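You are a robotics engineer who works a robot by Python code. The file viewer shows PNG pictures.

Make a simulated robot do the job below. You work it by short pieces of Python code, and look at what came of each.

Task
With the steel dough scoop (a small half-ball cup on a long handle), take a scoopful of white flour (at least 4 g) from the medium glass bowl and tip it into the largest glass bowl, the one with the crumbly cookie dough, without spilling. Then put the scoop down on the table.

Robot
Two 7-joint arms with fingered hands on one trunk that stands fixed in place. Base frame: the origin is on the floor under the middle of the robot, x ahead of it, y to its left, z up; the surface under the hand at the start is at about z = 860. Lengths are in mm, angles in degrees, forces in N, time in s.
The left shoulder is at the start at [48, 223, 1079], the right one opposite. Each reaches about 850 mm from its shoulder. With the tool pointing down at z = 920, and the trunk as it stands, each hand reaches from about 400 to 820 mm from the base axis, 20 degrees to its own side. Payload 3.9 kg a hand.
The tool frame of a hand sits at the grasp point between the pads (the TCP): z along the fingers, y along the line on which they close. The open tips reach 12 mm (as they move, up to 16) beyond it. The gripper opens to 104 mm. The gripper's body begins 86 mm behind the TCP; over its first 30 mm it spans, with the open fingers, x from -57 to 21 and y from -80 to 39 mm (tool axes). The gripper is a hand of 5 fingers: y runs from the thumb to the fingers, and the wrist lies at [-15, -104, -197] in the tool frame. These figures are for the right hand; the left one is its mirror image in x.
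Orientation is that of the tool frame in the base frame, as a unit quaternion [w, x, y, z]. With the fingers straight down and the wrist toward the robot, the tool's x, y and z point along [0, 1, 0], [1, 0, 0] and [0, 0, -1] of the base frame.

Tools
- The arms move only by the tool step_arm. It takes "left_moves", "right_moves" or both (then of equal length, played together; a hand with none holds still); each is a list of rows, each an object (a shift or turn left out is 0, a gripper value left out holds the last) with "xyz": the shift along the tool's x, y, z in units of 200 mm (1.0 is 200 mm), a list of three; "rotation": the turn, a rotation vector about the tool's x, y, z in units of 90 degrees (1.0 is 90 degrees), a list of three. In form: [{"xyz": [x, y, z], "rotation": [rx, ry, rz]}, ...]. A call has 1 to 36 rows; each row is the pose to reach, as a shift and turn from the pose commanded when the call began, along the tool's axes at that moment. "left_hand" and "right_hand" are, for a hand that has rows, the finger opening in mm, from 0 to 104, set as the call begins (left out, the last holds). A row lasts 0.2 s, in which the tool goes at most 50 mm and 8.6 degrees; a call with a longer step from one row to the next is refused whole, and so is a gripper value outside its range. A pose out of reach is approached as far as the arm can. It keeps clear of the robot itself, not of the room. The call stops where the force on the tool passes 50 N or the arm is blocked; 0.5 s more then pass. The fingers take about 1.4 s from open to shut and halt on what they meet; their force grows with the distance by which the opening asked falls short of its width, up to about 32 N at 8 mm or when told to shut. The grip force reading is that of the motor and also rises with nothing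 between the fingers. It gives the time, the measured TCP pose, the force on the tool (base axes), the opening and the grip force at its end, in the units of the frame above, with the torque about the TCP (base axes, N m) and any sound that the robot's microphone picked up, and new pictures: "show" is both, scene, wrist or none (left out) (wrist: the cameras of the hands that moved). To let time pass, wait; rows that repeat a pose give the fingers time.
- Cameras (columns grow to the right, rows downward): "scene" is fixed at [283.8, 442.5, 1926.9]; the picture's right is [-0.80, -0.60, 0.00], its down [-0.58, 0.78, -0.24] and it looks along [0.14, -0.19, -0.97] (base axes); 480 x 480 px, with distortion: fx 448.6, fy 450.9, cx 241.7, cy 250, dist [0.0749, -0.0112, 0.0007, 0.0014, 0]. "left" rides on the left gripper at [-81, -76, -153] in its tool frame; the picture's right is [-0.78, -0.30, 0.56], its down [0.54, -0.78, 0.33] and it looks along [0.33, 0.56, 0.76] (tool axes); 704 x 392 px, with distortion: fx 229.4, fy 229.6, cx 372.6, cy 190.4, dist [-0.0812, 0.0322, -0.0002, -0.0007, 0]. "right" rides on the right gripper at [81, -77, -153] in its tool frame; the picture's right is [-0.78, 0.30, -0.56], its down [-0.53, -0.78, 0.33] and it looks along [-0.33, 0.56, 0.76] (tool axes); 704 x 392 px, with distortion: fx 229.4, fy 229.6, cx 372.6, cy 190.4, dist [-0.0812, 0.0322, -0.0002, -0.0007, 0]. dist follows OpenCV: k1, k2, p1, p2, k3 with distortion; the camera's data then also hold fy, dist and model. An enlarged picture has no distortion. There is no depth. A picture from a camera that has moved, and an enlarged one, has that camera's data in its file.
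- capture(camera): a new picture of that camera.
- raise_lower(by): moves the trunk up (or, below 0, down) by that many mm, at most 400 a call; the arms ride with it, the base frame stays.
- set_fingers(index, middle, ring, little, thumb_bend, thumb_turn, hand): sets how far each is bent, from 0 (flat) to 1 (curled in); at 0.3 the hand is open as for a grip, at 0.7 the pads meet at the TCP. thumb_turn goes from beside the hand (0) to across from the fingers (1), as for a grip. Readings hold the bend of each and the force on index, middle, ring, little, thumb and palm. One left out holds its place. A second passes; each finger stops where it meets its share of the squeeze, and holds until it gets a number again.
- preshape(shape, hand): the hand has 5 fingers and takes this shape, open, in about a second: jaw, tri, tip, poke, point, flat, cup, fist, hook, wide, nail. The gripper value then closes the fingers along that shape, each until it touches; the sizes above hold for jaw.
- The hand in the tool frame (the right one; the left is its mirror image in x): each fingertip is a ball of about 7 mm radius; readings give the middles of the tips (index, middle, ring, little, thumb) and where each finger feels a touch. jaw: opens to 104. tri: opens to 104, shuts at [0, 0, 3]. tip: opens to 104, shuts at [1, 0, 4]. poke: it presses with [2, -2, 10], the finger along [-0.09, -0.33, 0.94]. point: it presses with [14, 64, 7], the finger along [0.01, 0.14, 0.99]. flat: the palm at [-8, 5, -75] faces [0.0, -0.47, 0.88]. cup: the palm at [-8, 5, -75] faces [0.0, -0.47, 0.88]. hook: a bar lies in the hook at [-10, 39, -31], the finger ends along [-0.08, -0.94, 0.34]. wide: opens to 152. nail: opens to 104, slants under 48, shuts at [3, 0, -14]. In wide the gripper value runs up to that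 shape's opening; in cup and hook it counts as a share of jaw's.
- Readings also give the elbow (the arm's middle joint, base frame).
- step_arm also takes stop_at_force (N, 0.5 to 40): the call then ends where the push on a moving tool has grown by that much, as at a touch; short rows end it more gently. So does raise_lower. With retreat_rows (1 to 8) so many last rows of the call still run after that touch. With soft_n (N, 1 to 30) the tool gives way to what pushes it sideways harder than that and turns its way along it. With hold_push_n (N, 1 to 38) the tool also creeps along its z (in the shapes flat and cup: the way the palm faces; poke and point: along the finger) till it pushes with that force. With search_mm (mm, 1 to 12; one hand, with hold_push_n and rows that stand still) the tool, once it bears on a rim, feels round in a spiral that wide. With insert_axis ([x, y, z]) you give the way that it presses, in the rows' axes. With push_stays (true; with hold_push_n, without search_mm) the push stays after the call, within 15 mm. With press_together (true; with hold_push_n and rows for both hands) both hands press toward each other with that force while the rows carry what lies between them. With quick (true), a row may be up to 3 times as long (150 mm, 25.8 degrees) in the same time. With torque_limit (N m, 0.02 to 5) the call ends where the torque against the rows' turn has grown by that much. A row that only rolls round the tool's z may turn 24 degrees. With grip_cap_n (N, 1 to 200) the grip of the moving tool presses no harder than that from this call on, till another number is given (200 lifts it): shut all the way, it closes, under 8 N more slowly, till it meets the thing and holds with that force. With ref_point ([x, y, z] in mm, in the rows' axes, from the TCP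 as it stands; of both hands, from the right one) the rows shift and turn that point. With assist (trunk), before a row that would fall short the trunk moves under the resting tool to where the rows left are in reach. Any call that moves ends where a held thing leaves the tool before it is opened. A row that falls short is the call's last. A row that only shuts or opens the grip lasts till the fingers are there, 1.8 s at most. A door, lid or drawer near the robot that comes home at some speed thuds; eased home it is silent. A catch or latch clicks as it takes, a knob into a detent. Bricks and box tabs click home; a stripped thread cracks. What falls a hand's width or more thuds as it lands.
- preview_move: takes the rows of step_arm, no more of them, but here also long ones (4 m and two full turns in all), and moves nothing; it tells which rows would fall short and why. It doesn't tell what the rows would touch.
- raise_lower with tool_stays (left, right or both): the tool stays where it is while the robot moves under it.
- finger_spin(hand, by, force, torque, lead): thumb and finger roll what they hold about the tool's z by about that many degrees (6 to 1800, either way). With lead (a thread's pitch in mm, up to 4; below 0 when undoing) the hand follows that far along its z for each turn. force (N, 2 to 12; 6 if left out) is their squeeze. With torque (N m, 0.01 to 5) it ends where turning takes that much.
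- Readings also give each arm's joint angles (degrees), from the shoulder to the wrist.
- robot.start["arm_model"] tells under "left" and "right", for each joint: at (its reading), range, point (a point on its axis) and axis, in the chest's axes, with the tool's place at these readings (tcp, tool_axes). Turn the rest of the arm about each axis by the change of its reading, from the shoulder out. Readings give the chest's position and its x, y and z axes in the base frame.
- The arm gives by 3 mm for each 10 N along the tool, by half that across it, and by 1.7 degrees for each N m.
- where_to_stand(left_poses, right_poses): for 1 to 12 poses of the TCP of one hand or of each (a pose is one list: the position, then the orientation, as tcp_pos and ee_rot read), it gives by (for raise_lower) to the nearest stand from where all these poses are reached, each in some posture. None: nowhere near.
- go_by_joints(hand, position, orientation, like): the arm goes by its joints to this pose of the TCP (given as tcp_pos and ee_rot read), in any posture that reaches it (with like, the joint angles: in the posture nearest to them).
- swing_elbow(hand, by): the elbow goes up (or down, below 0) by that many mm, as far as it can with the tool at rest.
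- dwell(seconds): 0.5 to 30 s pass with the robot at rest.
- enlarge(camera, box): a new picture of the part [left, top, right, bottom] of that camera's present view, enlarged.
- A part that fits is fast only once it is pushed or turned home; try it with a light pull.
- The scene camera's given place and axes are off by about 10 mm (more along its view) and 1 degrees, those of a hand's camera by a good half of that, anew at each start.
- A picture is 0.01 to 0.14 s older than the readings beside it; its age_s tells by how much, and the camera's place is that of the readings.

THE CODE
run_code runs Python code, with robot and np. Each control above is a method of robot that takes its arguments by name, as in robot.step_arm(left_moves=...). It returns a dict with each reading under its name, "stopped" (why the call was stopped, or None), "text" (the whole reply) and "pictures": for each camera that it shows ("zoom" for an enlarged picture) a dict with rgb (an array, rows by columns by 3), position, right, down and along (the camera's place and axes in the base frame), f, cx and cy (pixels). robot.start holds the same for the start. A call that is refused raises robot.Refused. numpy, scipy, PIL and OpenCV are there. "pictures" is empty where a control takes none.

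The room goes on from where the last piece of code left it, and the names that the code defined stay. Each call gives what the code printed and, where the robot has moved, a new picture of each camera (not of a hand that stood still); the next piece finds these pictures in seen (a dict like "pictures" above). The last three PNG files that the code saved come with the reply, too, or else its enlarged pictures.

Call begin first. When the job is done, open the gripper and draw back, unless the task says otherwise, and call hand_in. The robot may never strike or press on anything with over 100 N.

Request:
begin()

```text
The code runs in /workdir/runs/start0.
time_s: 0.0
left_tcp_pos: [358.2, 487.9, 1094.9]
left_ee_rot: [0.001, 0.707, 0.707, 0.0]
left_wrist_force: [0.5, 0.0, 0.1]
left_torque: [0.04, 0.0, -0.02]
left_gripper_width: 103.5
left_grasp_force: 0.0
left_shape: jaw
left_bend: [0.3, 0.3, 0.3, 0.3, 0.3, 0.97]
left_finger forces: [0.1, 0.0, 0.0, 0.1, 0.0, 0.0]
left_fingertips: [[-5.3, 57.3, 3.5], [10.4, 59.0, 3.4], [28.3, 59.6, 0.2], [43.2, 57.0, -19.1], [-0.4, -58.5, 1.4]]
left_joint angles: [13.8, 84.5, 43.6, 107.4, 89.2, -103.5, 13.9]
left_elbow: [64.3, 552.5, 1062.5]
right_tcp_pos: [433.3, 55.0, 1077.8]
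right_ee_rot: [0.0, 0.707, 0.707, -0.001]
right_wrist_force: [-0.4, 0.8, -0.1]
right_torque: [-0.02, -0.02, -0.01]
right_gripper_width: 103.6
right_grasp_force: 0.1
right_shape: jaw
right_bend: [0.3, 0.3, 0.3, 0.3, 0.3, 0.97]
right_finger forces: [0.0, 0.0, 0.0, 0.1, 0.0, 0.0]
right_fingertips: [[6.0, 58.2, 3.3], [-11.5, 59.1, 4.2], [-28.1, 59.0, -0.4], [-43.1, 57.8, -19.1], [0.1, -58.5, 1.8]]
right_joint angles: [119.6, 9.4, -75.7, 101.3, -102.5, 104.0, -91.4]
right_elbow: [345.1, -257.2, 1204.0]
trunk travel left (down, up): [-200.0, 191.0]
chest position: [8.9, 3.3, 1082.3]
chest axes: [[0.9912, -0.0003, -0.1321], [0.0, 1.0, -0.0023], [0.1321, 0.0023, 0.9912]]
at 0 s; pictures: scene, right, left
```

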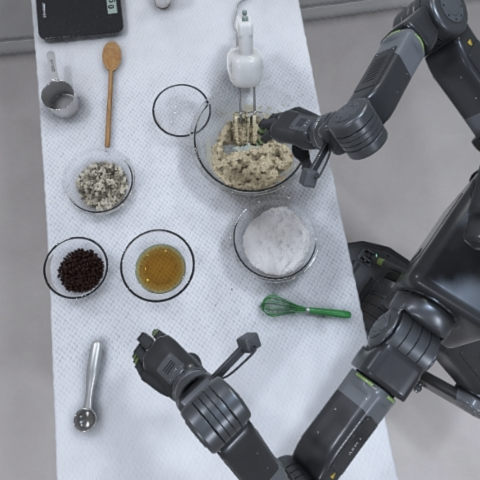

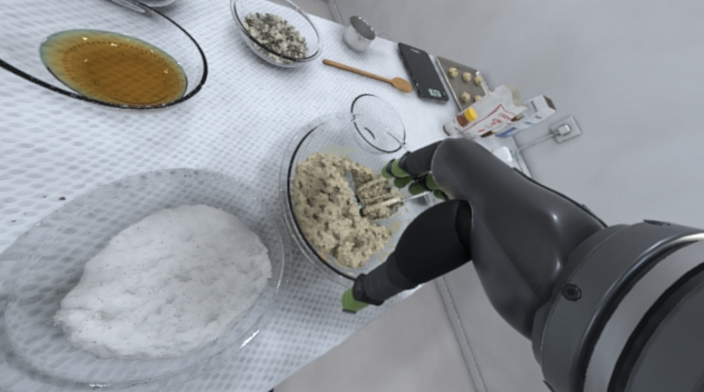

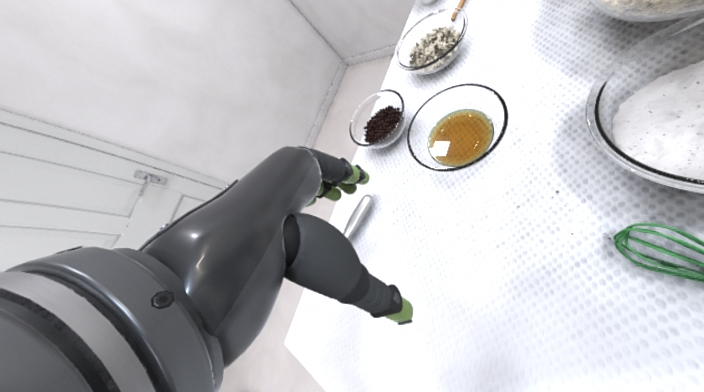

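```python
import numpy as np, cv2, json
from PIL import Image
s=robot.start
print(s.keys())
for k,v in s['pictures'].items():
    print(k,{a:(b if a!='rgb' else b.shape) for a,b in v.items()})
print(s['arm_model'])
z1=robot.enlarge(camera='scene',box=[40,325,160,445])
z2=robot.enlarge(camera='scene',box=[215,180,345,310])
z3=robot.enlarge(camera='scene',box=[170,60,330,220])
print(z1['text'])
print({a:(b if a!='rgb' else b.shape) for a,b in z1['pictures']['zoom'].items()})
```

```text
dict_keys(['stopped', 'text', 'time_s', 'left_tcp_pos', 'left_ee_rot', 'left_wrist_force', 'left_torque', 'left_gripper_width', 'left_grasp_force', 'left_shape', 'left_bend', 'left_finger forces', 'left_fingertips', 'left_joint angles', 'left_elbow', 'right_tcp_pos', 'right_ee_rot', 'right_wrist_force', 'right_torque', 'right_gripper_width', 'right_grasp_force', 'right_shape', 'right_bend', 'right_finger forces', 'right_fingertips', 'right_joint angles', 'right_elbow', 'trunk travel left (down, up)', 'chest position', 'chest axes', 'pictures', 'arm_model'])
scene {'position': array([ 283.8,  442.5, 1926.9]), 'right': array([-0.7995, -0.6007,  0.    ]), 'down': array([-0.5834,  0.7764, -0.2386]), 'along': array([ 0.1433, -0.1908, -0.9711]), 'f': 448.6, 'cx': 241.7, 'cy': 250.0, 'fy': 450.9, 'dist': array([ 0.0749, -0.0112,  0.0007,  0.0014,  0.    ]), 'model': 'radial', 'age_s': 0.103, 'rgb': (480, 480, 3)}
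right {'position': array([ 359.4,  134.9, 1232.2]), 'right': array([ 0.2961, -0.7756,  0.5574]), 'down': array([-0.7773, -0.5348, -0.3314]), 'along': array([ 0.5552, -0.3351, -0.7613]), 'f': 229.4, 'cx': 372.6, 'cy': 190.4, 'fy': 229.6, 'dist': array([-0.0812,  0.0322, -0.0002, -0.0007,  0.    ]), 'model': 'radial', 'age_s': 0.101, 'rgb': (392, 704, 3)}
left {'position': array([ 281.2,  405. , 1248. ]), 'right': array([-0.2954, -0.7779, -0.5546]), 'down': array([-0.7772,  0.5333, -0.3341]), 'along': array([ 0.5556,  0.3324, -0.7621]), 'f': 229.4, 'cx': 372.6, 'cy': 190.4, 'fy': 229.6, 'dist': array([-0.0812,  0.0322, -0.0002, -0.0007,  0.    ]), 'model': 'radial', 'age_s': 0.09, 'rgb': (392, 704, 3)}
{'left': {'at': [13.79, 84.49, 43.58, 107.38, 89.16, -103.54, 13.87], 'range': [[-66.0, 170.0], [-23.0, 147.0], [-147.0, 147.0], [2.0, 144.0], [-164.0, 164.0], [-115.0, 115.0], [-172.0, 172.0]], 'point': [[39.0, 151.0, 0.9], [39.0, 220.5, 1.0], [41.2, 318.4, -7.9], [57.2, 548.0, -11.9], [110.0, 544.5, 71.5], [214.4, 496.0, 241.9], [253.0, 496.2, 202.7]], 'axis': [[0.0003, -1.0, -0.0023], [0.971, -0.0003, 0.2392], [-0.0227, -0.9956, 0.0909], [0.8419, -0.068, -0.5354], [-0.5079, 0.2358, -0.8285], [-0.1703, -0.9703, -0.1718], [-0.702, -0.0029, 0.7121]], 'slides': [False, False, False, False, False, False, False], 'tcp': [344.0, 481.8, 60.1], 'tool_axes': [[-0.0004, 1.0, 0.0037], [0.9912, -0.0001, 0.1321], [0.1321, 0.0037, -0.9912]]}, 'right': {'at': [119.63, 9.44, -75.73, 101.34, -102.5, 104.03, -91.42], 'range': [[-66.0, 170.0], [-23.0, 147.0], [-147.0, 147.0], [2.0, 144.0], [-164.0, 164.0], [-115.0, 115.0], [-172.0, 172.0]], 'point': [[39.1, -156.1, 0.2], [39.1, -225.6, 0.0], [123.4, -241.8, 48.0], [320.2, -260.5, 165.8], [322.3, -166.2, 195.2], [290.8, 33.1, 235.0], [329.4,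 33.3, 195.8]], 'axis': [[0.0003, -1.0, -0.0023], [0.4951, 0.0022, -0.8689], [0.8572, -0.1648, 0.488], [-0.5148, -0.2453, 0.8215], [-0.1532, 0.9691, 0.1934], [-0.712, 0.0274, -0.7016], [0.7019, 0.0029, -0.7122]], 'slides': [False, False, False, False, False, False, False], 'tcp': [420.3, 48.8, 53.3], 'tool_axes': [[-0.0002, 1.0, 0.0039], [0.9913, -0.0003, 0.132], [0.132, 0.0038, -0.9912]]}}
4.06 times; it has an f, cx and cy of its own
{'position': array([ 283.8,  442.5, 1926.9]), 'right': array([-0.7995, -0.6007,  0.    ]), 'down': array([-0.5834,  0.7764, -0.2386]), 'along': array([ 0.1433, -0.1908, -0.9711]), 'f': 1820.9, 'cx': 806.9, 'cy': -296.8, 'age_s': 0.103, 'rgb': (480, 480, 3)}
at 0 s; pictures: 002_zoom.png, 003_zoom.png, 004_zoom.png
```

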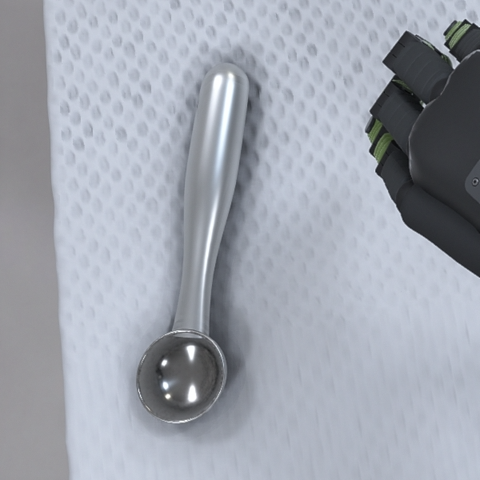

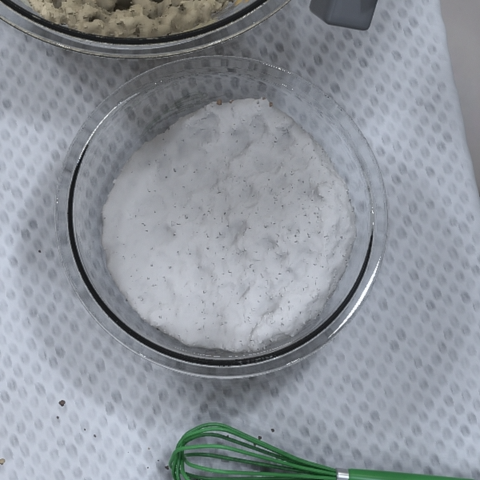

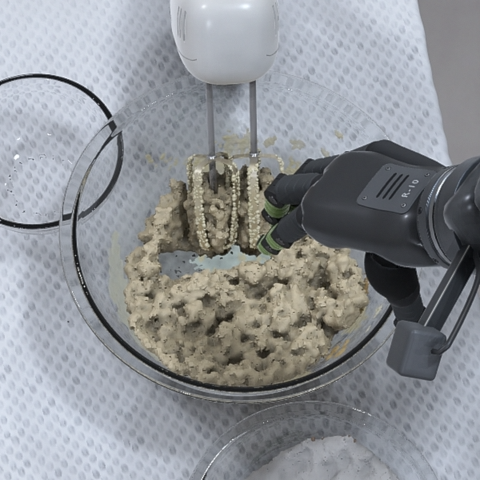

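```python
from scipy.spatial.transform import Rotation as Rot
from scipy.optimize import least_squares
np.set_printoptions(precision=1,suppress=True,linewidth=150)
def camK(c):
    return np.array([[c['f'],0,c['cx']],[0,c.get('fy',c['f']),c['cy']],[0,0,1.]]), np.array(c.get('dist',np.zeros(5)),float)
def camR(c): return np.array([c['right'],c['down'],c['along']],float)
def ray(c,uv):
    K,d=camK(c)
    p=cv2.undistortPointsIter(np.array(uv,float).reshape(-1,1,2),K,d,None,None,(cv2.TERM_CRITERIA_COUNT|cv2.TERM_CRITERIA_EPS,50,1e-9)).reshape(-1,2)
    v=np.c_[p,np.ones(len(p))]@camR(c)
    v/=np.linalg.norm(v,axis=1)[:,None]
    return v if np.ndim(uv)>1 else v[0]
def onz(c,uv,z):
    v=ray(c,uv); o=np.array(c['position'])
    if v.ndim==1: return o+v*(z-o[2])/v[2]
    return o+v*((z-o[2])/v[:,2])[:,None]
def proj(c,P):
    K,d=camK(c); P=np.array(P,float)
    q=(P.reshape(-1,3)-c['position'])@camR(c).T
    uv=cv2.projectPoints(q,np.zeros(3),np.zeros(3),K,d)[0].reshape(-1,2)
    return uv if P.ndim>1 else uv[0]
def tri(obs):
    A=np.zeros((3,3));b=np.zeros(3)
    for c,uv in obs:
        v=ray(c,uv);M=np.eye(3)-np.outer(v,v);A+=M;b+=M@c['position']
    p=np.linalg.solve(A,b)
    return p,[np.round(proj(c,p)-uv,1) for c,uv in obs]
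def q2R(q): return Rot.from_quat([q[1],q[2],q[3],q[0]]).as_matrix()
def R2q(R):
    q=Rot.from_matrix(R).as_quat(); return [float(q[3]),float(q[0]),float(q[1]),float(q[2])]
S0=s['pictures']
Z1=z1['pictures']['zoom'];Z2=z2['pictures']['zoom'];Z3=z3['pictures']['zoom']
print('handle end',onz(Z1,[228,64],872),'cup',onz(Z1,[181,377],880),'neck',onz(Z1,[192,328],875), 'cup l/r',onz(Z1,[137,377],880),onz(Z1,[226,377],880))
print('width',onz(Z1,[191,140],872),onz(Z1,[243,147],872))
print(tri([(Z1,[228,66]),(S0['left'],[369,197])]))
print('flour',onz(Z2,[222,215],930),onz(Z2,[55,215],930),onz(Z2,[388,215],930))
print('dough',onz(Z3,[240,235],960),onz(Z3,[60,235],960))
print('whisk',onz(S0['scene'],[261,305],865),onz(S0['scene'],[351,315],865))
for uv in [[56,479],[48,290],[36,60],[398,479],[345,250],[310,60]]: print('edge',onz(S0['scene'],uv,860))
for n,uv in dict(honey=[158,265],choc=[76,267],nuts=[98,180],empty=[182,110]).items(): print(n,onz(S0['scene'],uv,910))
zl=robot.enlarge(camera='left',box=[560,0,704,220])
zr=robot.enlarge(camera='right',box=[0,130,300,392])
zr2=robot.enlarge(camera='right',box=[260,90,460,300])
```

```text
handle end [575.8 602.  872. ] cup [483.6 741.9 880. ] neck [496.7 720.7 875. ] cup l/r [502.7 756.2 880. ] [464.1 727.2 880. ]
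width [564.6 646.3 872. ] [538.7 631.6 872. ]
(array([593. , 613.2, 806. ]), [array([0. , 0.6]), array([ 0.1, -0.1])])
flour [386.4 178.5 930. ] [469.4 240.8 930. ] [303.9 116.5 930. ]
dough [571.5  27.2 960. ] [684.5 112.1 960. ]
whisk [324.1 312.9 865. ] [142.7 204.8 865. ]
edge [457.8 868.4 860. ]
edge [749.9 586.  860. ]
edge [1190.4  147.7  860. ]
edge [-123.6  432.2  860. ]
edge [240.   81.6 860. ]
edge [ 609.3 -296.   860. ]
honey [567.2 387.3 910. ]
choc [713.8 502.9 910. ]
nuts [814.3 312.5 910. ]
empty [769.7  45.2 910. ]
at 0 s; pictures: 005_zoom.png, 006_zoom.png, 007_zoom.png
```

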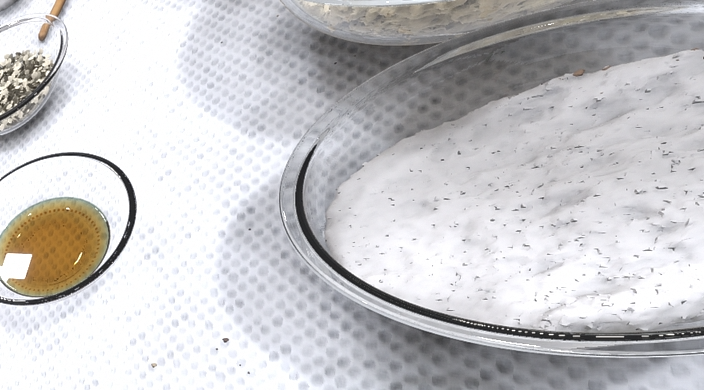

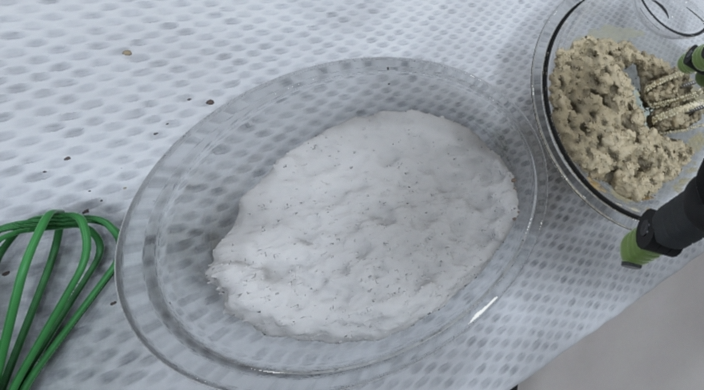

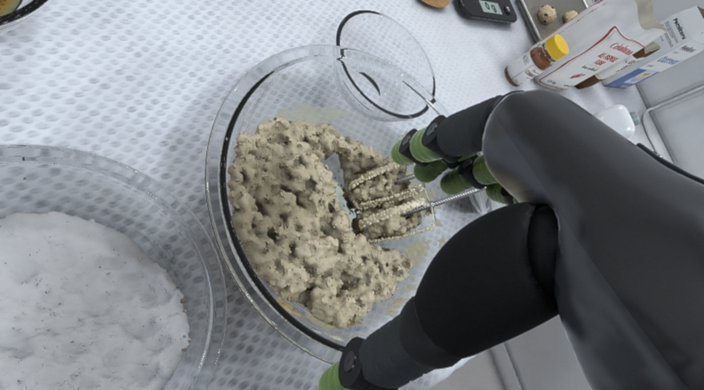

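```python
ZL=zl['pictures']['zoom'];ZR=zr['pictures']['zoom'];ZR2=zr2['pictures']['zoom']
for a,b,c in [([62,403],[226,341],[210,101]),([2,463],[154,365],[126,52])]:
    print(tri([(Z2,a),(ZL,b),(ZR,c)]), tri([(ZL,b),(ZR,c)]),tri([(Z2,a),(ZR,c)]))
def fitcircle(obs,x0):
    def f(x):
        out=[]
        for c,uv in obs:
            P=onz(c,np.array(uv,float),x[2]); out+=list(np.linalg.norm(P[:,:2]-x[:2],axis=1)-x[3])
        return np.array(out)
    r=least_squares(f,x0); return r.x, np.sqrt(np.mean(r.fun**2))
fo=[(Z2,[[55,215],[388,215],[222,56],[222,378],[105,100],[340,330],[105,331]]),
    (ZR,[[115,270],[370,57],[547,185],[200,125],[170,365],[480,88],[500,305]]),
    (ZL,[[280,210],[350,297],[500,342],[620,355],[340,105]])]
print(fitcircle(fo,[386,178,930,100]))
print(fitcircle(fo[1:],[386,178,930,100]))
print(fitcircle([(Z3,[[60,235],[240,403],[100,128],[110,350],[240,72],[350,360]]),(ZR2,[[205,180],[240,85],[330,44],[240,295],[310,352],[400,68]])],[570,30,950,140]))
```

```text
(array([389.2, 313.3, 853.6]), [array([26.7,  0.2]), array([-23.6,  -4.7]), array([ 2.6, -1.9])]) (array([380.8, 306.6, 863.6]), [array([-7.1, -5.1]), array([-5.5,  7.9])]) (array([396.7, 321.4, 838.1]), [array([10.3,  6.8]), array([ 9.7, -8.8])])
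(array([397.8, 367.6, 851.2]), [array([25.6, -0.5]), array([-20. ,  -3.4]), array([ 6.9, -1.2])]) (array([388.9, 359. , 864.3]), [array([-5.4, -4.5]), array([-5.4,  7.2])]) (array([404.3, 376.8, 839.9]), [array([9.8, 6.9]), array([11.4, -8.1])])
(array([375.6, 168.9, 930.9, 102.5]), np.float64(9.223969946240604))
(array([365.3, 163.6, 938.2, 101.4]), np.float64(3.2844618880149534))
(array([575.6,   9.5, 938.4, 149.2]), np.float64(5.6520268444587405))
at 0 s; pictures: none, as the robot has not moved
```

```python
ST=dict(s)
VIEWS=[]
def upd(r):
    for k,v in r.items():
        if k not in('pictures','text'): ST[k]=v
    return r
def pose(h): return np.array(ST[h+'_tcp_pos'],float), q2R(ST[h+'_ee_rot'])
def interp(p0,R0,p1,R1,dmax=40,amax=7,nmin=1):
    rv=Rot.from_matrix(R0.T@R1).as_rotvec()
    n=max(nmin,int(np.ceil(np.linalg.norm(p1-p0)/dmax)),int(np.ceil(np.degrees(np.linalg.norm(rv))/amax)))
    return [(p0+(p1-p0)*t,R0@Rot.from_rotvec(rv*t).as_matrix()) for t in np.arange(1,n+1)/n]
def torows(h,P):
    p0,R0=pose(h)
    return [dict(xyz=[float(a) for a in R0.T@(p-p0)/200],rotation=[float(a) for a in Rot.from_matrix(R0.T@R).as_rotvec()/(np.pi/2)]) for p,R in P]
def brief(h):
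    p,R=pose(h)
    print(h,'t',ST['time_s'],'p',p,'q',ST[h+'_ee_rot'],'F',ST[h+'_wrist_force'],'T',ST[h+'_torque'],'w',ST[h+'_gripper_width'],'g',ST[h+'_grasp_force'],'j',ST[h+'_joint angles'],'elb',ST[h+'_elbow'],'stopped',ST['stopped'])
def runpath(h,P,show='none',quiet=False,**kw):
    r=None
    for i in range(0,len(P),36):
        r=upd(robot.step_arm(**{h+'_moves':torows(h,P[i:i+36])},show=show,**kw))
        if r['stopped']: print('STOPPED',r['stopped']); break
    if not quiet: brief(h)
    return r
def move(h,p,R=None,dmax=40,amax=7,nmin=1,**kw):
    p0,R0=pose(h)
    if R is None: R=R0
    return runpath(h,interp(p0,R0,np.array(p,float),R,dmax,amax,nmin),**kw)
def preview(h,P):
    r=robot.preview_move(**{h+'_moves':torows(h,P)}); print(r['text'][:900]); return r
def Rdown(yaw):
    a=np.radians(yaw); y=np.array([np.cos(a),np.sin(a),0]); z=np.array([0,0,-1.]); return np.c_[np.cross(y,z),y,z]
def rot(axis,deg): 
    a=np.array(axis,float); return Rot.from_rotvec(a/np.linalg.norm(a)*np.radians(deg)).as_matrix()
def snap(cam,name=None):
    c=robot.capture(camera=cam)['pictures'][cam]; c=dict(c); c['cam']=cam
    if cam!='scene': c['tool']=pose(cam)
    VIEWS.append(c); return c
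for k in ['scene','left','right']: snap(k)
print(Rdown(0))
preview('left',[(np.array([470,600,1060.]),Rdown(20)),(np.array([545,650,1000.]),Rdown(33)),(np.array([545,650,872.]),Rdown(33))])
```

```text
[[-0.  1.  0.]
 [ 1.  0.  0.]
 [ 0.  0. -1.]]
every row is in reach
left fingertips at the last pose, as now bent (base frame): [[596.0, 675.0, 870.0], [588.0, 689.0, 869.0], [579.0, 704.0, 873.0], [569.0, 715.0, 892.0], [495.0, 616.0, 871.0]]
at 0 s; pictures: scene
```

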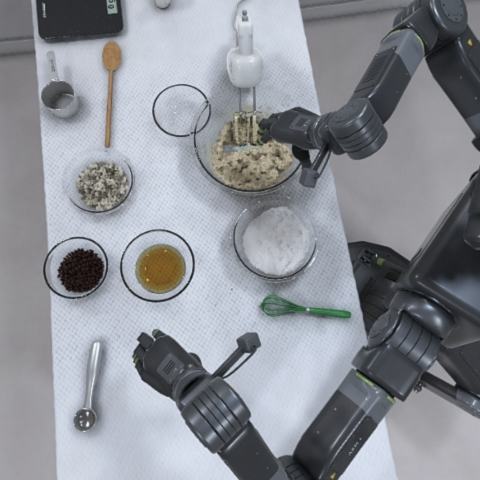

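```python
def save(c,name,scale=1):
    im=Image.fromarray(np.asarray(c['rgb'] if isinstance(c,dict) else c).astype(np.uint8))
    if scale!=1: im=im.resize((int(im.width*scale),int(im.height*scale)),Image.LANCZOS)
    im.save(name+'.png')
move('left',[400,560,1060],Rdown(15)); a=snap('left')
move('left',[400,680,1040],Rdown(33)); b=snap('left')
move('left',[400,760,1020],Rdown(45)); c=snap('left')
save(a,'a');save(b,'b');save(c,'c')
```

```text
left t 1.2 p [ 400.3  560.  1057.6] q [-0.001, 0.609, 0.793, 0.001] F [-0.2, 1.0, 0.1] T [-0.01, -0.03, -0.01] w 103.5 g 0.1 j [10.1, 84.5, 37.7, 98.5, 76.9, -95.4, 16.3] elb [64.9, 547.2, 1057.5] stopped None
left t 2.9 p [ 399.2  679.7 1041.9] q [0.001, 0.476, 0.88, -0.004] F [0.6, -0.3, -0.5] T [0.01, 0.02, -0.02] w 103.5 g 0.0 j [9.3, 86.9, 34.4, 80.0, 68.0, -89.5, 15.5] elb [62.4, 548.5, 1070.5] stopped None
left t 4.6 p [ 402.2  757.3 1019.1] q [0.0, 0.385, 0.923, 0.004] F [-0.5, -0.5, 0.0] T [0.0, -0.01, 0.04] w 103.5 g 0.1 j [2.0, 95.0, 26.1, 63.8, 73.2, -75.0, 18.4] elb [69.3, 547.7, 1113.9] stopped None
at 5 s; pictures: scene, left, a.png, b.png, c.png
```

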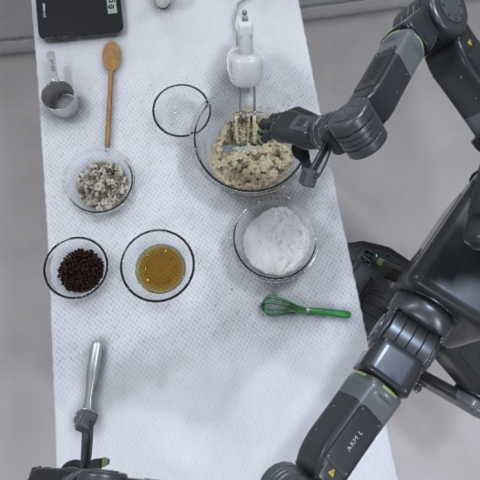

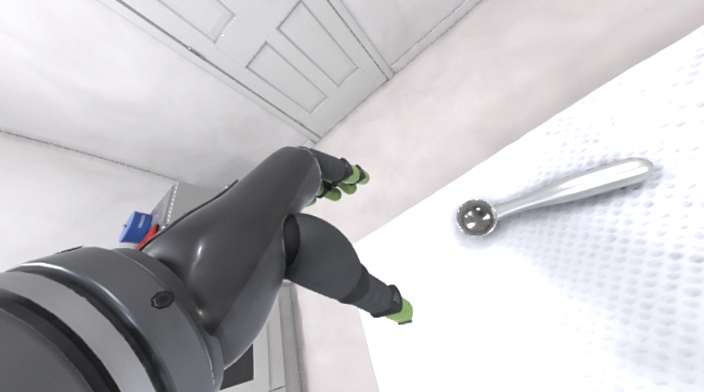

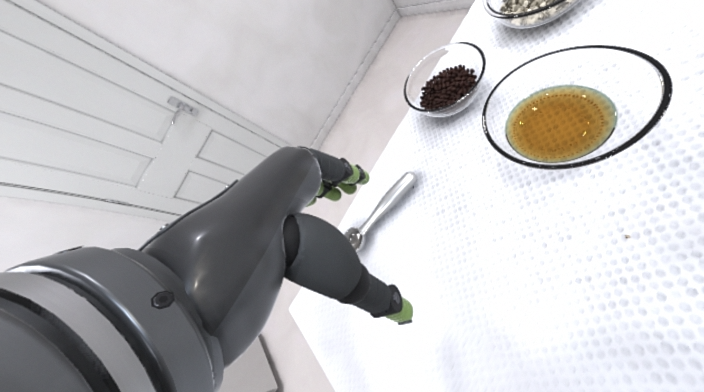

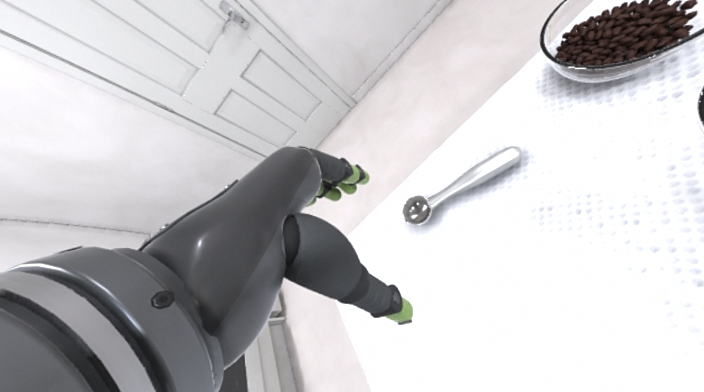

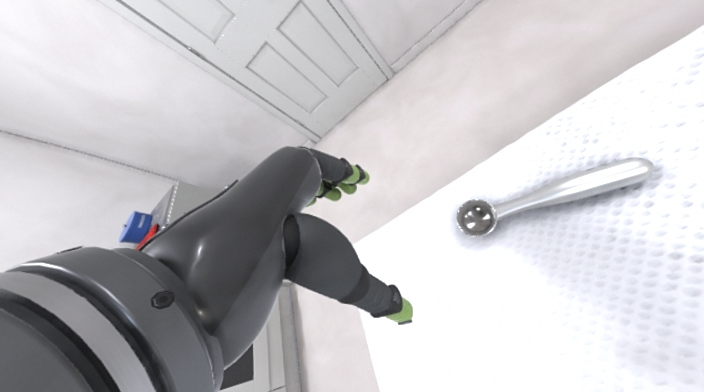

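```python
def zoomat(cam,P,w=220,h=None):
    c=robot.capture(camera=cam)['pictures'][cam]
    u,v=proj(c,np.array(P,float))
    H,W=c['rgb'].shape[:2]
    if h is None: h=w*H/W
    l=min(max(0,u-w/2),W-w); t=min(max(0,v-h/2),H-h)
    z=dict(robot.enlarge(camera=cam,box=[int(l),int(t),int(l+w),int(t+h)])['pictures']['zoom']); z['cam']=cam
    if cam!='scene': z['tool']=pose(cam)
    return z
print(tri([(a,[411,177]),(b,[516,155]),(c,[648,166])]))
print(tri([(a,[353,238]),(b,[417,209]),(c,[476,217])]))
SC=[515,670,875]
za=zoomat('left',SC,260)
move('left',[500,740,1000],Rdown(35)); d=snap('left'); zb=zoomat('left',SC,300)
move('left',[360,660,940],Rdown(33)); e=snap('left'); zc=zoomat('left',SC,260)
save(za,'a');save(zb,'b');save(zc,'c')
```

```text
(array([541.2, 583.8, 882.7]), [array([-0.4, -1.1]), array([ 0.6, -1.2]), array([-2.6,  3.7])])
(array([462.9, 718.5, 879. ]), [array([-0.2, -0.2]), array([0.2, 0.6]), array([-0.1, -0.4])])
left t 5.7 p [ 499.6  740.3 1000.6] q [-0.001, 0.459, 0.889, -0.004] F [0.2, 0.6, 0.1] T [-0.01, 0.0, 0.03] w 103.5 g 0.1 j [-35.0, 114.0, 32.2, 43.1, 108.4, -57.4, 4.8] elb [157.7, 518.4, 1173.1] stopped None
left t 7.4 p [358.4 660.6 941.3] q [0.001, 0.476, 0.879, 0.004] F [-0.1, -0.3, 0.9] T [0.03, -0.02, 0.0] w 103.5 g 0.1 j [-2.5, 64.8, 51.7, 97.0, 53.4, -93.3, 12.4] elb [36.5, 525.5, 954.1] stopped None
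at 7 s; pictures: scene, left, a.png, b.png, c.png
```

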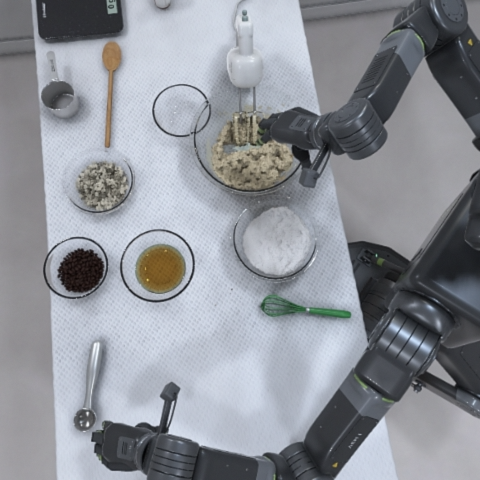

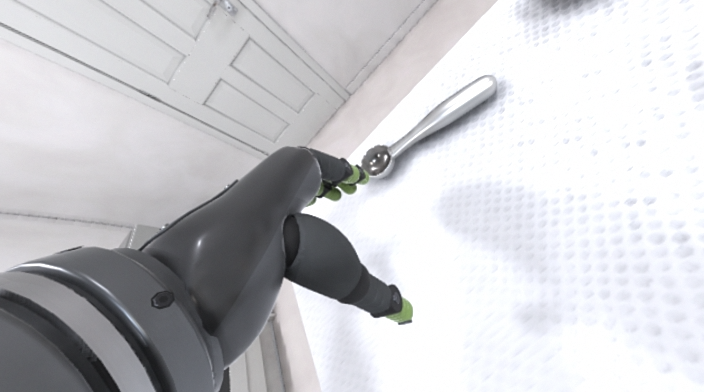

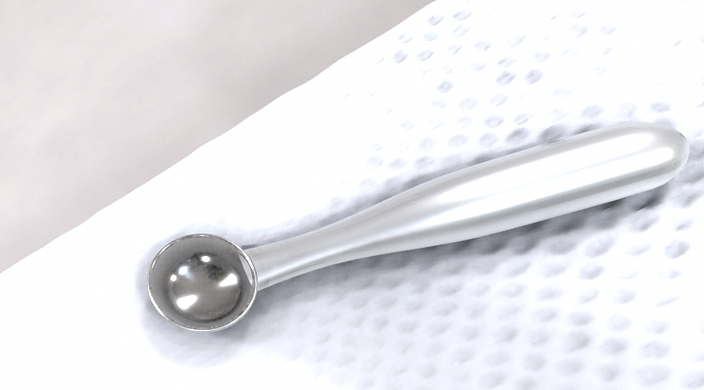

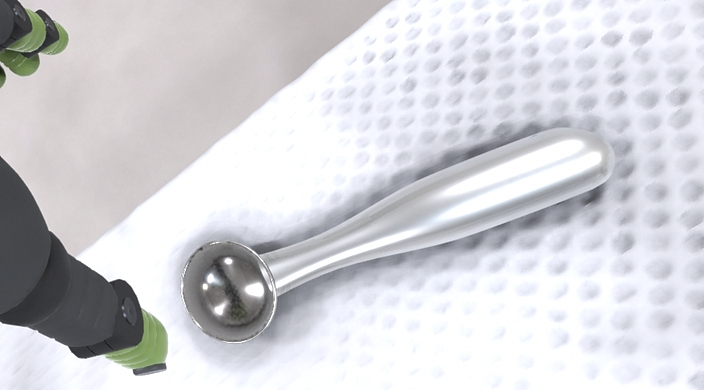

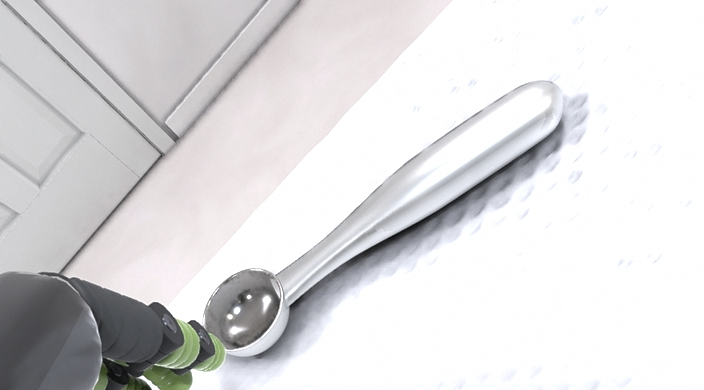

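```python
def fitring(obs,x0,level=False):
    def f(x):
        n=np.array([x[4],x[5],1.]) if not level else np.array([0,0,1.]); n/=np.linalg.norm(n); out=[]
        for c,uv in obs:
            v=ray(c,np.array(uv,float)); o=c['position']
            t=((x[:3]-o)@n)/(v@n); P=o+v*t[:,None]
            out+=list(np.linalg.norm(P-x[:3],axis=1)-x[3])
        return np.array(out)
    r=least_squares(f,x0); return np.round(r.x,3).tolist(), np.sqrt(np.mean(r.fun**2))
rimobs=[(za,[[148,280],[200,233],[258,286],[205,331],[165,246],[243,249],[241,318],[163,315]]),
(zb,[[181,287],[224,240],[277,296],[233,343],[194,254],[261,256],[265,329],[195,326]]),
(zc,[[204,322],[255,268],[283,297],[232,349],[220,286],[267,331]])]
print(fitring(rimobs,[463,718,880,20,0,0]))
print(tri([(za,[688,148]),(zb,[614,152]),(zc,[560,90])]))
print('mid',tri([(za,[648,154]),(zb,[575,161]),(zc,[535,108])]))
VS=[]
move('left',[380,560,1080],Rdown(10)); 
move('left',[400,400,1060],Rdown(-10)); VS.append(snap('left'))
move('left',[330,330,1060],Rdown(-30)); VS.append(snap('left'))
save(VS[0],'a');save(VS[1],'b')
```

```text
([460.425, 717.053, 882.27, 23.667, 0.086, -0.013], np.float64(0.860915848038462))
(array([546.1, 578. , 877.1]), [array([1. , 2.5]), array([-0.9, -1.5]), array([-0.4, -0.7])])
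mid (array([542.1, 587.6, 875.8]), [array([-4.3,  5.2]), array([ 3.5, -2.8]), array([-1.2, -1.6])])
left t 9.1 p [ 382.2  561.8 1081.5] q [-0.002, 0.644, 0.765, -0.003] F [-0.5, -0.3, -0.7] T [0.02, -0.01, 0.02] w 103.5 g 0.1 j [6.5, 85.5, 45.9, 96.1, 81.3, -99.1, 9.7] elb [64.3, 548.6, 1068.4] stopped None
left t 10.5 p [ 397.5  398.3 1058. ] q [0.0, 0.766, 0.643, 0.001] F [0.3, -0.2, 0.2] T [-0.05, 0.0, -0.01] w 103.5 g 0.0 j [4.5, 92.1, 37.4, 116.1, 95.6, -84.4, 18.9] elb [63.9, 547.1, 1100.0] stopped None
left t 11.8 p [ 330.8  333.1 1058. ] q [0.002, 0.866, 0.5, 0.004] F [0.2, 0.6, 0.3] T [-0.01, -0.01, 0.03] w 103.5 g 0.1 j [9.8, 85.8, 41.3, 127.4, 107.4, -89.9, 11.5] elb [60.3, 550.2, 1068.7] stopped None
at 12 s; pictures: scene, left, a.png, b.png
```

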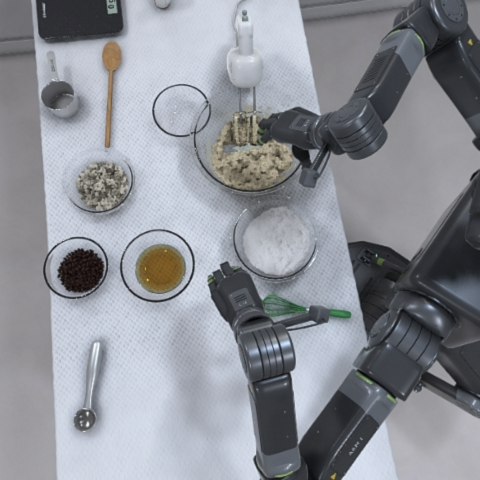

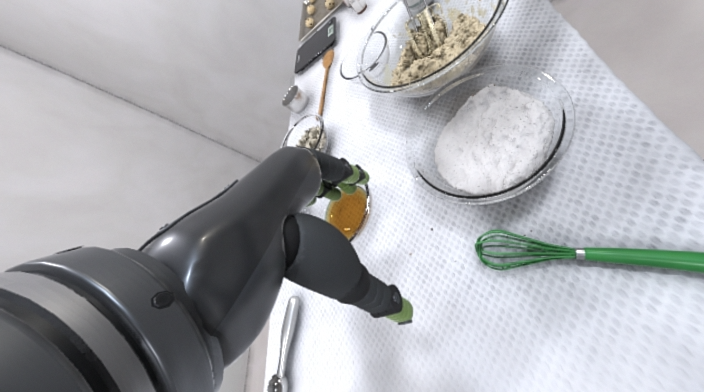

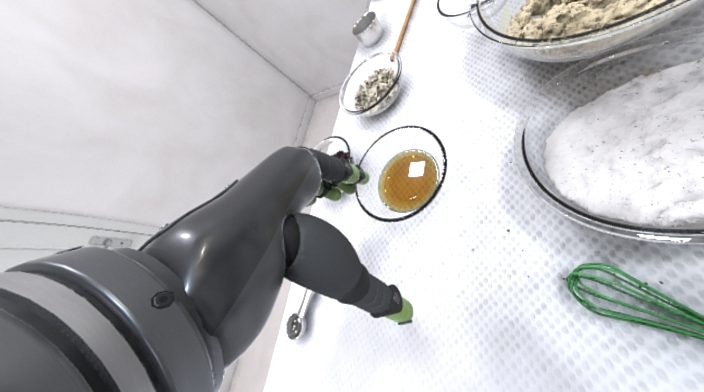

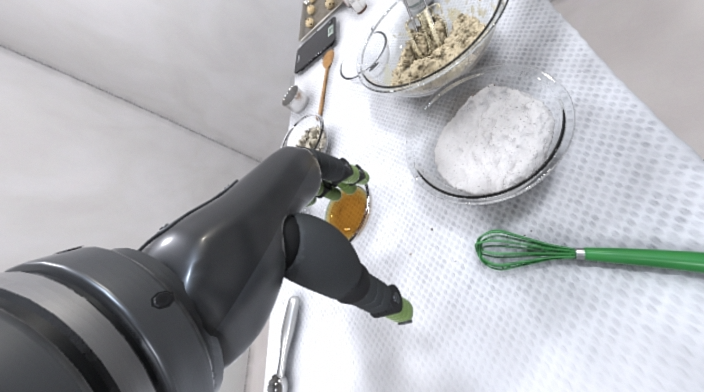

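```python
FB=[365,164,910]
zf=[zoomat('left',FB,260)]
move('right',[400,0,1110],Rdown(10)); snap('right'); zf.append(zoomat('right',FB,300))
move('right',[350,-40,1110],Rdown(30)); snap('right'); zf.append(zoomat('right',FB,300))
move('right',[380,-130,1130],Rdown(25)); snap('right'); zf.append(zoomat('right',FB,300))
move('left',[340,270,1040],Rdown(-45)); snap('left'); zf.append(zoomat('left',FB,300))
move('left',[410,220,1040],Rdown(-50)); snap('left'); zf.append(zoomat('left',FB,340))
move('left',[440,160,1070],Rdown(-35)); snap('left')
snap('scene')
save(zf[0],'a');save(zf[4],'b');save(zf[5],'c')
```

```text
right t 13.4 p [ 401.6   -2.9 1112.8] q [0.002, 0.644, 0.765, 0.001] F [-0.4, -0.6, 0.7] T [0.03, 0.02, -0.01] w 103.8 g 0.0 j [126.9, 22.4, -74.8, 111.0, -92.1, 97.9, -100.4] elb [313.9, -328.2, 1235.2] stopped None
right t 15.3 p [ 350.1  -40.1 1109.6] q [0.0, 0.497, 0.868, -0.002] F [0.4, 0.3, 0.6] T [-0.01, 0.0, -0.01] w 103.8 g 0.0 j [122.7, 33.6, -65.8, 122.7, -84.4, 92.6, -116.3] elb [299.5, -390.1, 1204.9] stopped None
right t 16.5 p [ 376.7 -129.5 1126.8] q [-0.003, 0.54, 0.841, 0.004] F [0.7, -1.0, -0.5] T [0.01, 0.04, -0.04] w 103.8 g 0.0 j [121.8, 48.3, -64.5, 121.2, -81.8, 94.5, -126.7] elb [255.1, -453.8, 1185.4] stopped None
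left t 18.1 p [ 338.5  268.2 1041. ] q [-0.001, 0.924, 0.383, -0.001] F [0.2, 0.6, -0.2] T [0.02, 0.03, 0.01] w 103.5 g 0.0 j [-0.6, 97.4, 40.2, 129.5, 115.8, -72.2, 2.4] elb [69.6, 545.9, 1130.1] stopped None
left t 19.9 p [ 409.2  219.3 1038.4] q [0.0, 0.94, 0.342, 0.002] F [0.7, 0.5, 0.7] T [0.01, 0.0, 0.01] w 103.5 g 0.1 j [-16.4, 116.8, 42.9, 119.4, 122.6, -54.3, -6.1] elb [123.1, 507.5, 1221.7] stopped None
left t 21.1 p [ 442.4  160.1 1070.1] q [-0.001, 0.888, 0.461, -0.001] F [-0.3, 0.3, 0.1] T [0.03, 0.01, 0.01] w 103.5 g 0.1 j [-15.2, 134.4, 43.2, 115.9, 120.5, -47.1, 18.3] elb [151.3, 450.5, 1293.1] stopped None
at 21 s; pictures: scene, right, left, a.png, b.png, c.png
```

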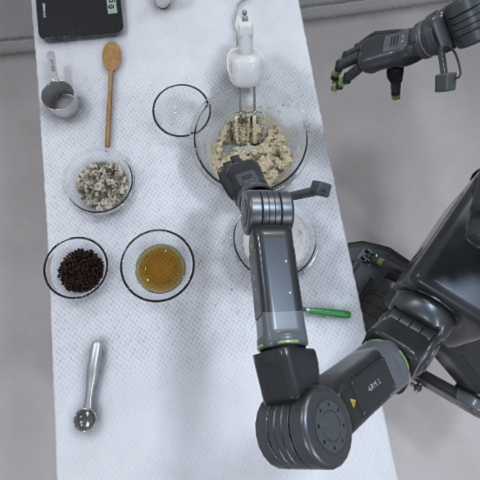

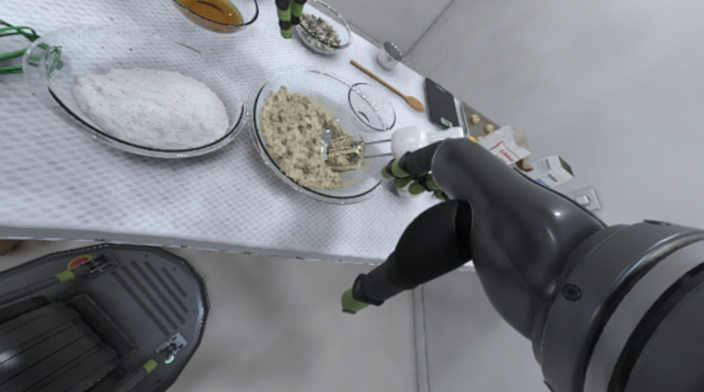

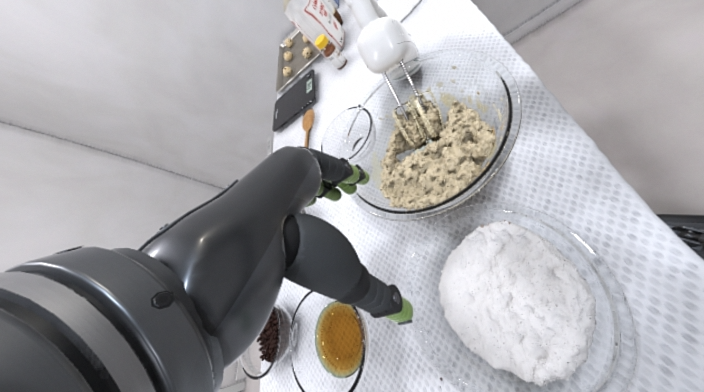

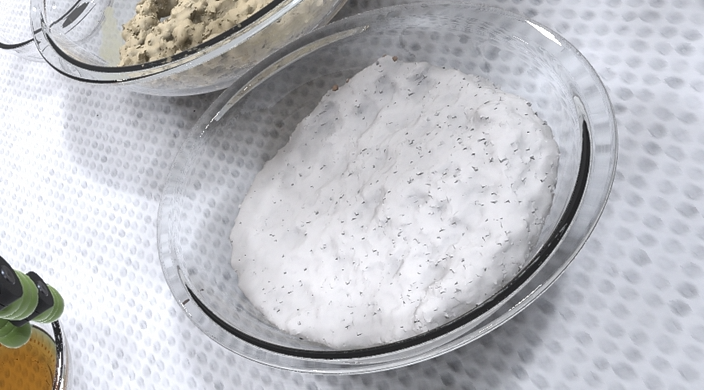

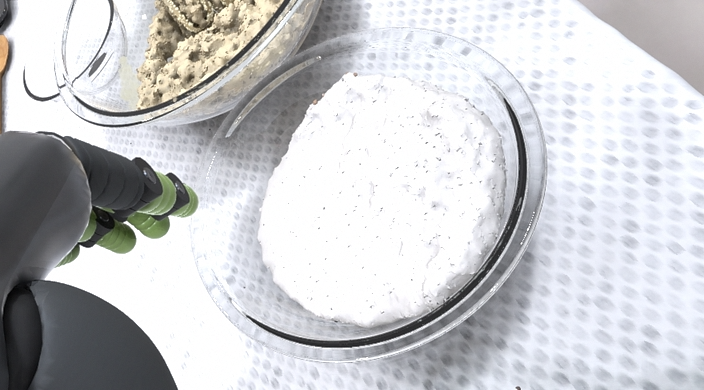

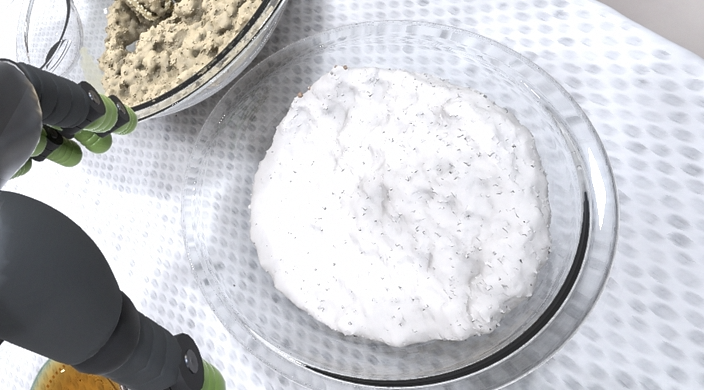

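```python
for z_ in (Z1,Z2,Z3): z_['cam']='scene'
ZL['cam']='left';ZR['cam']='right';ZR2['cam']='right'
ALL=VIEWS+[Z1,Z2,Z3,ZL,ZR,ZR2,za,zb,zc]+zf
# rectify onto the table plane before SIFT
def ortho(c,z,x0=100,x1=900,y0=-200,y1=850,res=1.0):
    xs=np.arange(x1,x0,-res); ys=np.arange(y1,y0,-res)
    X,Y=np.meshgrid(xs,ys,indexing='ij'); P=np.c_[X.ravel(),Y.ravel(),np.full(X.size,z)]
    q=(P-c['position'])@camR(c).T
    K,d=camK(c); zz=np.maximum(q[:,2],1e-3); xn=q[:,0]/zz; yn=q[:,1]/zz; r2=xn**2+yn**2
    rad=1+d[0]*r2+d[1]*r2**2
    u=K[0,0]*(xn*rad+2*d[2]*xn*yn+d[3]*(r2+2*xn**2))+K[0,2]; v=K[1,1]*(yn*rad+d[2]*(r2+2*yn**2)+2*d[3]*xn*yn)+K[1,2]
    bad=(q[:,2]<20)|(r2>5); u[bad]=-10; v[bad]=-10
    mu=u.reshape(X.shape).astype(np.float32); mv=v.reshape(X.shape).astype(np.float32)
    return cv2.remap(np.asarray(c['rgb']).astype(np.uint8),mu,mv,cv2.INTER_CUBIC),mu,mv,X,Y
sift=cv2.SIFT_create(nfeatures=6000,contrastThreshold=0.02)
FE=[]
for c_ in ALL:
    im,mu,mv,X,Y=ortho(c_,880,res=0.8)
    g=cv2.cvtColor(im,cv2.COLOR_RGB2GRAY); mask=cv2.erode((g>0).astype(np.uint8),np.ones((9,9)))
    kp,de=sift.detectAndCompute(g,mask)
    pt=np.array([k.pt for k in kp],np.float32)
    uv=np.c_[cv2.remap(mu,pt[:,:1],pt[:,1:],cv2.INTER_LINEAR),cv2.remap(mv,pt[:,:1],pt[:,1:],cv2.INTER_LINEAR)]
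    FE.append((uv,de,pt,np.array([k.angle for k in kp])))
print(len(ALL),[len(f[0]) for f in FE])
def camray(c,uv): return ray(c,uv)@camR(c).T
def epi(o1,v1,o2,v2):
    b=o2-o1; n1=np.cross(b,v1); n2=np.cross(b,v2)
    e=np.einsum('ij,ij->i',n1,v2)
    return e/np.sqrt((n1**2).sum(1)+(n2**2).sum(1))
def mid(o1,v1,o2,v2):
    b=o2-o1; c=(v1*v2).sum(1); t1=(v1@b-c*(v2@b))/(1-c*c); t2=(c*(v1@b)-v2@b)/(1-c*c)
    return (o1+v1*t1[:,None]+o2+v2*t2[:,None])/2
bf=cv2.BFMatcher()
PAIRS=[]
for i in range(len(ALL)):
    for j in range(i+1,len(ALL)):
        A,B=ALL[i],ALL[j]
        if np.linalg.norm(A['position']-B['position'])<30: continue
        m=bf.knnMatch(FE[i][1],FE[j][1],k=2)
        m=[x[0] for x in m if x[0].distance<0.72*x[1].distance]
        if len(m)<6: continue
        qi=np.array([x.queryIdx for x in m]);ti=np.array([x.trainIdx for x in m])
        ua,ub=FE[i][0][qi],FE[j][0][ti]
        va,vb=ray(A,ua),ray(B,ub)
        e=epi(A['position'],va,B['position'],vb); P=mid(A['position'],va,B['position'],vb)
        da=np.abs((FE[i][3][qi]-FE[j][3][ti]+180)%360-180)
        ok=(np.abs(e)<0.03)&(P[:,2]>815)&(P[:,2]<1000)&(da<25)
        if ok.sum()>=6: PAIRS.append((i,j,ua[ok],ub[ok]))
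from collections import Counter
cnt=Counter()
for i,j,ua,ub in PAIRS: cnt[(ALL[i]['cam'],ALL[j]['cam'])]+=len(ua)
print(len(PAIRS),cnt)
CAL={k:np.zeros(6) for k in ['left','right','scene']}
def cal(c,x=None,cam=None):
    x=CAL[cam or c['cam']] if x is None else x
    R=camR(c); d=dict(c); d['position']=c['position']+x[:3]@R
    R2=Rot.from_rotvec(np.radians(x[3:])).as_matrix().T@R
    d['right'],d['down'],d['along']=R2; return d
PR=[(i,j,camray(ALL[i],ua),camray(ALL[j],ub)) for i,j,ua,ub in PAIRS]
names=['left','right','scene']
def res(x):
    C=[cal(c_,x[6*names.index(c_['cam']):][:6]) for c_ in ALL]; out=[]
    for i,j,va,vb in PR:
        out.append(epi(C[i]['position'],va@camR(C[i]),C[j]['position'],vb@camR(C[j]))/0.0015)
    pri=np.array([4,4,4,.5,.5,.5]*2+[10,10,15,1,1,1])
    return np.concatenate(out+[x/pri])
r=least_squares(res,np.zeros(18),loss='soft_l1'); r=least_squares(res,r.x,loss='cauchy')
print(np.round(r.x.reshape(3,6),2).tolist(), np.median(np.abs(res(np.zeros(18)))),np.median(np.abs(r.fun)))
for k,n in enumerate(names): CAL[n]=r.x[6*k:6*k+6]
```

```text
32 [4736, 3516, 2618, 1733, 757, 331, 927, 540, 3035, 3932, 2318, 2198, 1857, 3574, 4002, 3667, 4245, 554, 1707, 3746, 2676, 3406, 3581, 204, 488, 215, 2730, 1778, 3738, 3582, 3095, 3110]
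240 Counter({('left', 'left'): 3013, ('right', 'right'): 2156, ('left', 'right'): 1515, ('scene', 'right'): 947, ('right', 'left'): 872, ('scene', 'left'): 617, ('left', 'scene'): 423, ('right', 'scene'): 183})
[[45.15, 25.37, 62.07, -0.17, -0.68, 0.37], [-50.78, 33.86, 56.85, 0.13, 0.42, 0.1], [19.22, 30.69, 89.11, 0.4, 0.49, 0.04]] 4.2294737600586325 0.5061646245626048
at 21 s; pictures: none, as the robot has not moved
```

```python
keys=[];vid=[]
for c_ in ALL:
    k=(c_['cam'],)+tuple(np.round(c_['position']/3).astype(int))
    if k not in keys: keys.append(k)
    vid.append(keys.index(k))
NV=len(keys); print(NV)
def rho(e): return np.sign(e)*np.sqrt(np.log1p(e*e))
def cams(x):
    return [cal(c_,x[6*names.index(c_['cam']):][:6]+(x[18+6*vid[n]:][:6] if len(x)>18 else 0)) for n,c_ in enumerate(ALL)]
def res2(x,sg=0.002):
    C=cams(x); out=[]
    for i,j,va,vb in PR:
        w=min(1,np.sqrt(15/len(va)))
        out.append(w*0.7*rho(epi(C[i]['position'],va@camR(C[i]),C[j]['position'],vb@camR(C[j]))/sg))
    pri=np.array([3,3,3,.4,.4,.4]*2+[8,8,12,.7,.7,.7]+([.5,.5,.5,.1,.1,.1]*NV if len(x)>18 else []))
    return np.concatenate(out+[x/pri])
r=least_squares(res2,np.zeros(18),args=(0.006,)); print(np.round(r.x.reshape(3,6),2).tolist())
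r=least_squares(res2,r.x,args=(0.002,)); print(np.round(r.x.reshape(3,6),2).tolist(),np.median(np.abs(r.fun)))
r2=least_squares(res2,np.r_[r.x,np.zeros(6*NV)],args=(0.0015,),max_nfev=25); print(np.round(r2.x[:18].reshape(3,6),2).tolist(),np.median(np.abs(r2.fun)))
print(np.round(r2.x[18:].reshape(-1,6),2).tolist())
C=cams(r2.x); PT=[]
for i,j,va,vb in PR:
    a_,b_=va@camR(C[i]),vb@camR(C[j]); e_=epi(C[i]['position'],a_,C[j]['position'],b_)
    ok=(np.abs(e_)<0.0012)&((a_*b_).sum(1)<np.cos(np.radians(12)))
    if ok.sum(): PT.append(mid(C[i]['position'],a_[ok],C[j]['position'],b_[ok]))
PT=np.vstack(PT); print(len(PT))
import matplotlib; matplotlib.use('Agg'); import matplotlib.pyplot as plt
fig,ax=plt.subplots(1,2,figsize=(16,8)); sc=ax[0].scatter(-PT[:,1],PT[:,0],c=PT[:,2],s=5,vmin=850,vmax=940,cmap='jet'); ax[0].set_aspect('equal'); plt.colorbar(sc)
m=np.linalg.norm(PT[:,:2]-[365,164],axis=1)<160
ax[1].scatter(PT[m,0],PT[m,2],c=PT[m,1],s=5); ax[1].grid(); plt.tight_layout(); plt.savefig('a.png',dpi=80); plt.close()
```

```text
16
[[-0.73, -1.15, 1.02, -0.18, -0.47, 0.32], [-2.81, 5.57, -3.95, -0.17, 0.03, 0.09], [8.2, 3.64, 7.65, -0.02, 1.08, 0.01]]
[[0.35, -0.84, 1.35, -0.21, -0.53, 0.35], [-4.49, 7.5, -3.38, 0.01, 0.12, 0.13], [13.51, 6.77, 10.18, 0.11, 0.83, 0.05]] 0.13841379111761104
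[[-0.46, -0.71, 0.49, -0.12, -0.43, 0.19], [-3.24, 5.37, -5.41, -0.11, 0.13, -0.07], [13.34, 4.0, 7.95, -0.01, 0.84, 0.09]] 0.07976004914458011
[[0.05, 0.02, 0.01, -0.0, 0.02, 0.0], [0.06, 0.06, 0.08, -0.04, 0.0, 0.05], [-0.1, 0.34, -0.4, -0.08, 0.0, 0.03], [0.43, -0.08, 0.13, -0.02, 0.1, 0.0], [0.06, 0.02, 0.0, -0.03, 0.0, -0.0], [0.09, -0.09, -0.2, 0.03, 0.05, -0.0], [0.1, -0.09, 0.23, 0.02, -0.0, -0.04], [-0.51, 0.02, -0.1, 0.02, -0.08, -0.05], [0.3, 0.19, 0.38, -0.11, -0.0, 0.08], [-0.08, -0.15, -0.76, 0.15, -0.05, -0.02], [-0.12, -0.24, 0.26, 0.03, 0.02, 0.04], [-0.03, -0.0, -0.27, 0.04, -0.04, -0.06], [0.16, 0.05, 0.26, 0.0, 0.03, -0.01], [0.34, 0.41, -0.18, -0.06, 0.06, 0.04], [-0.75, -0.29, 0.26, 0.06, -0.09, -0.04], [-0.07, -0.02, 0.17, -0.02, -0.02, -0.02]]
5429
Traceback (most recent call last):
  File "code10", line 28, in <module>
    import matplotlib; matplotlib.use('Agg'); import matplotlib.pyplot as plt
    ^^^^^^^^^^^^^^^^^
ModuleNotFoundError: No module named 'matplotlib'
at 21 s; pictures: none, as the robot has not moved
```

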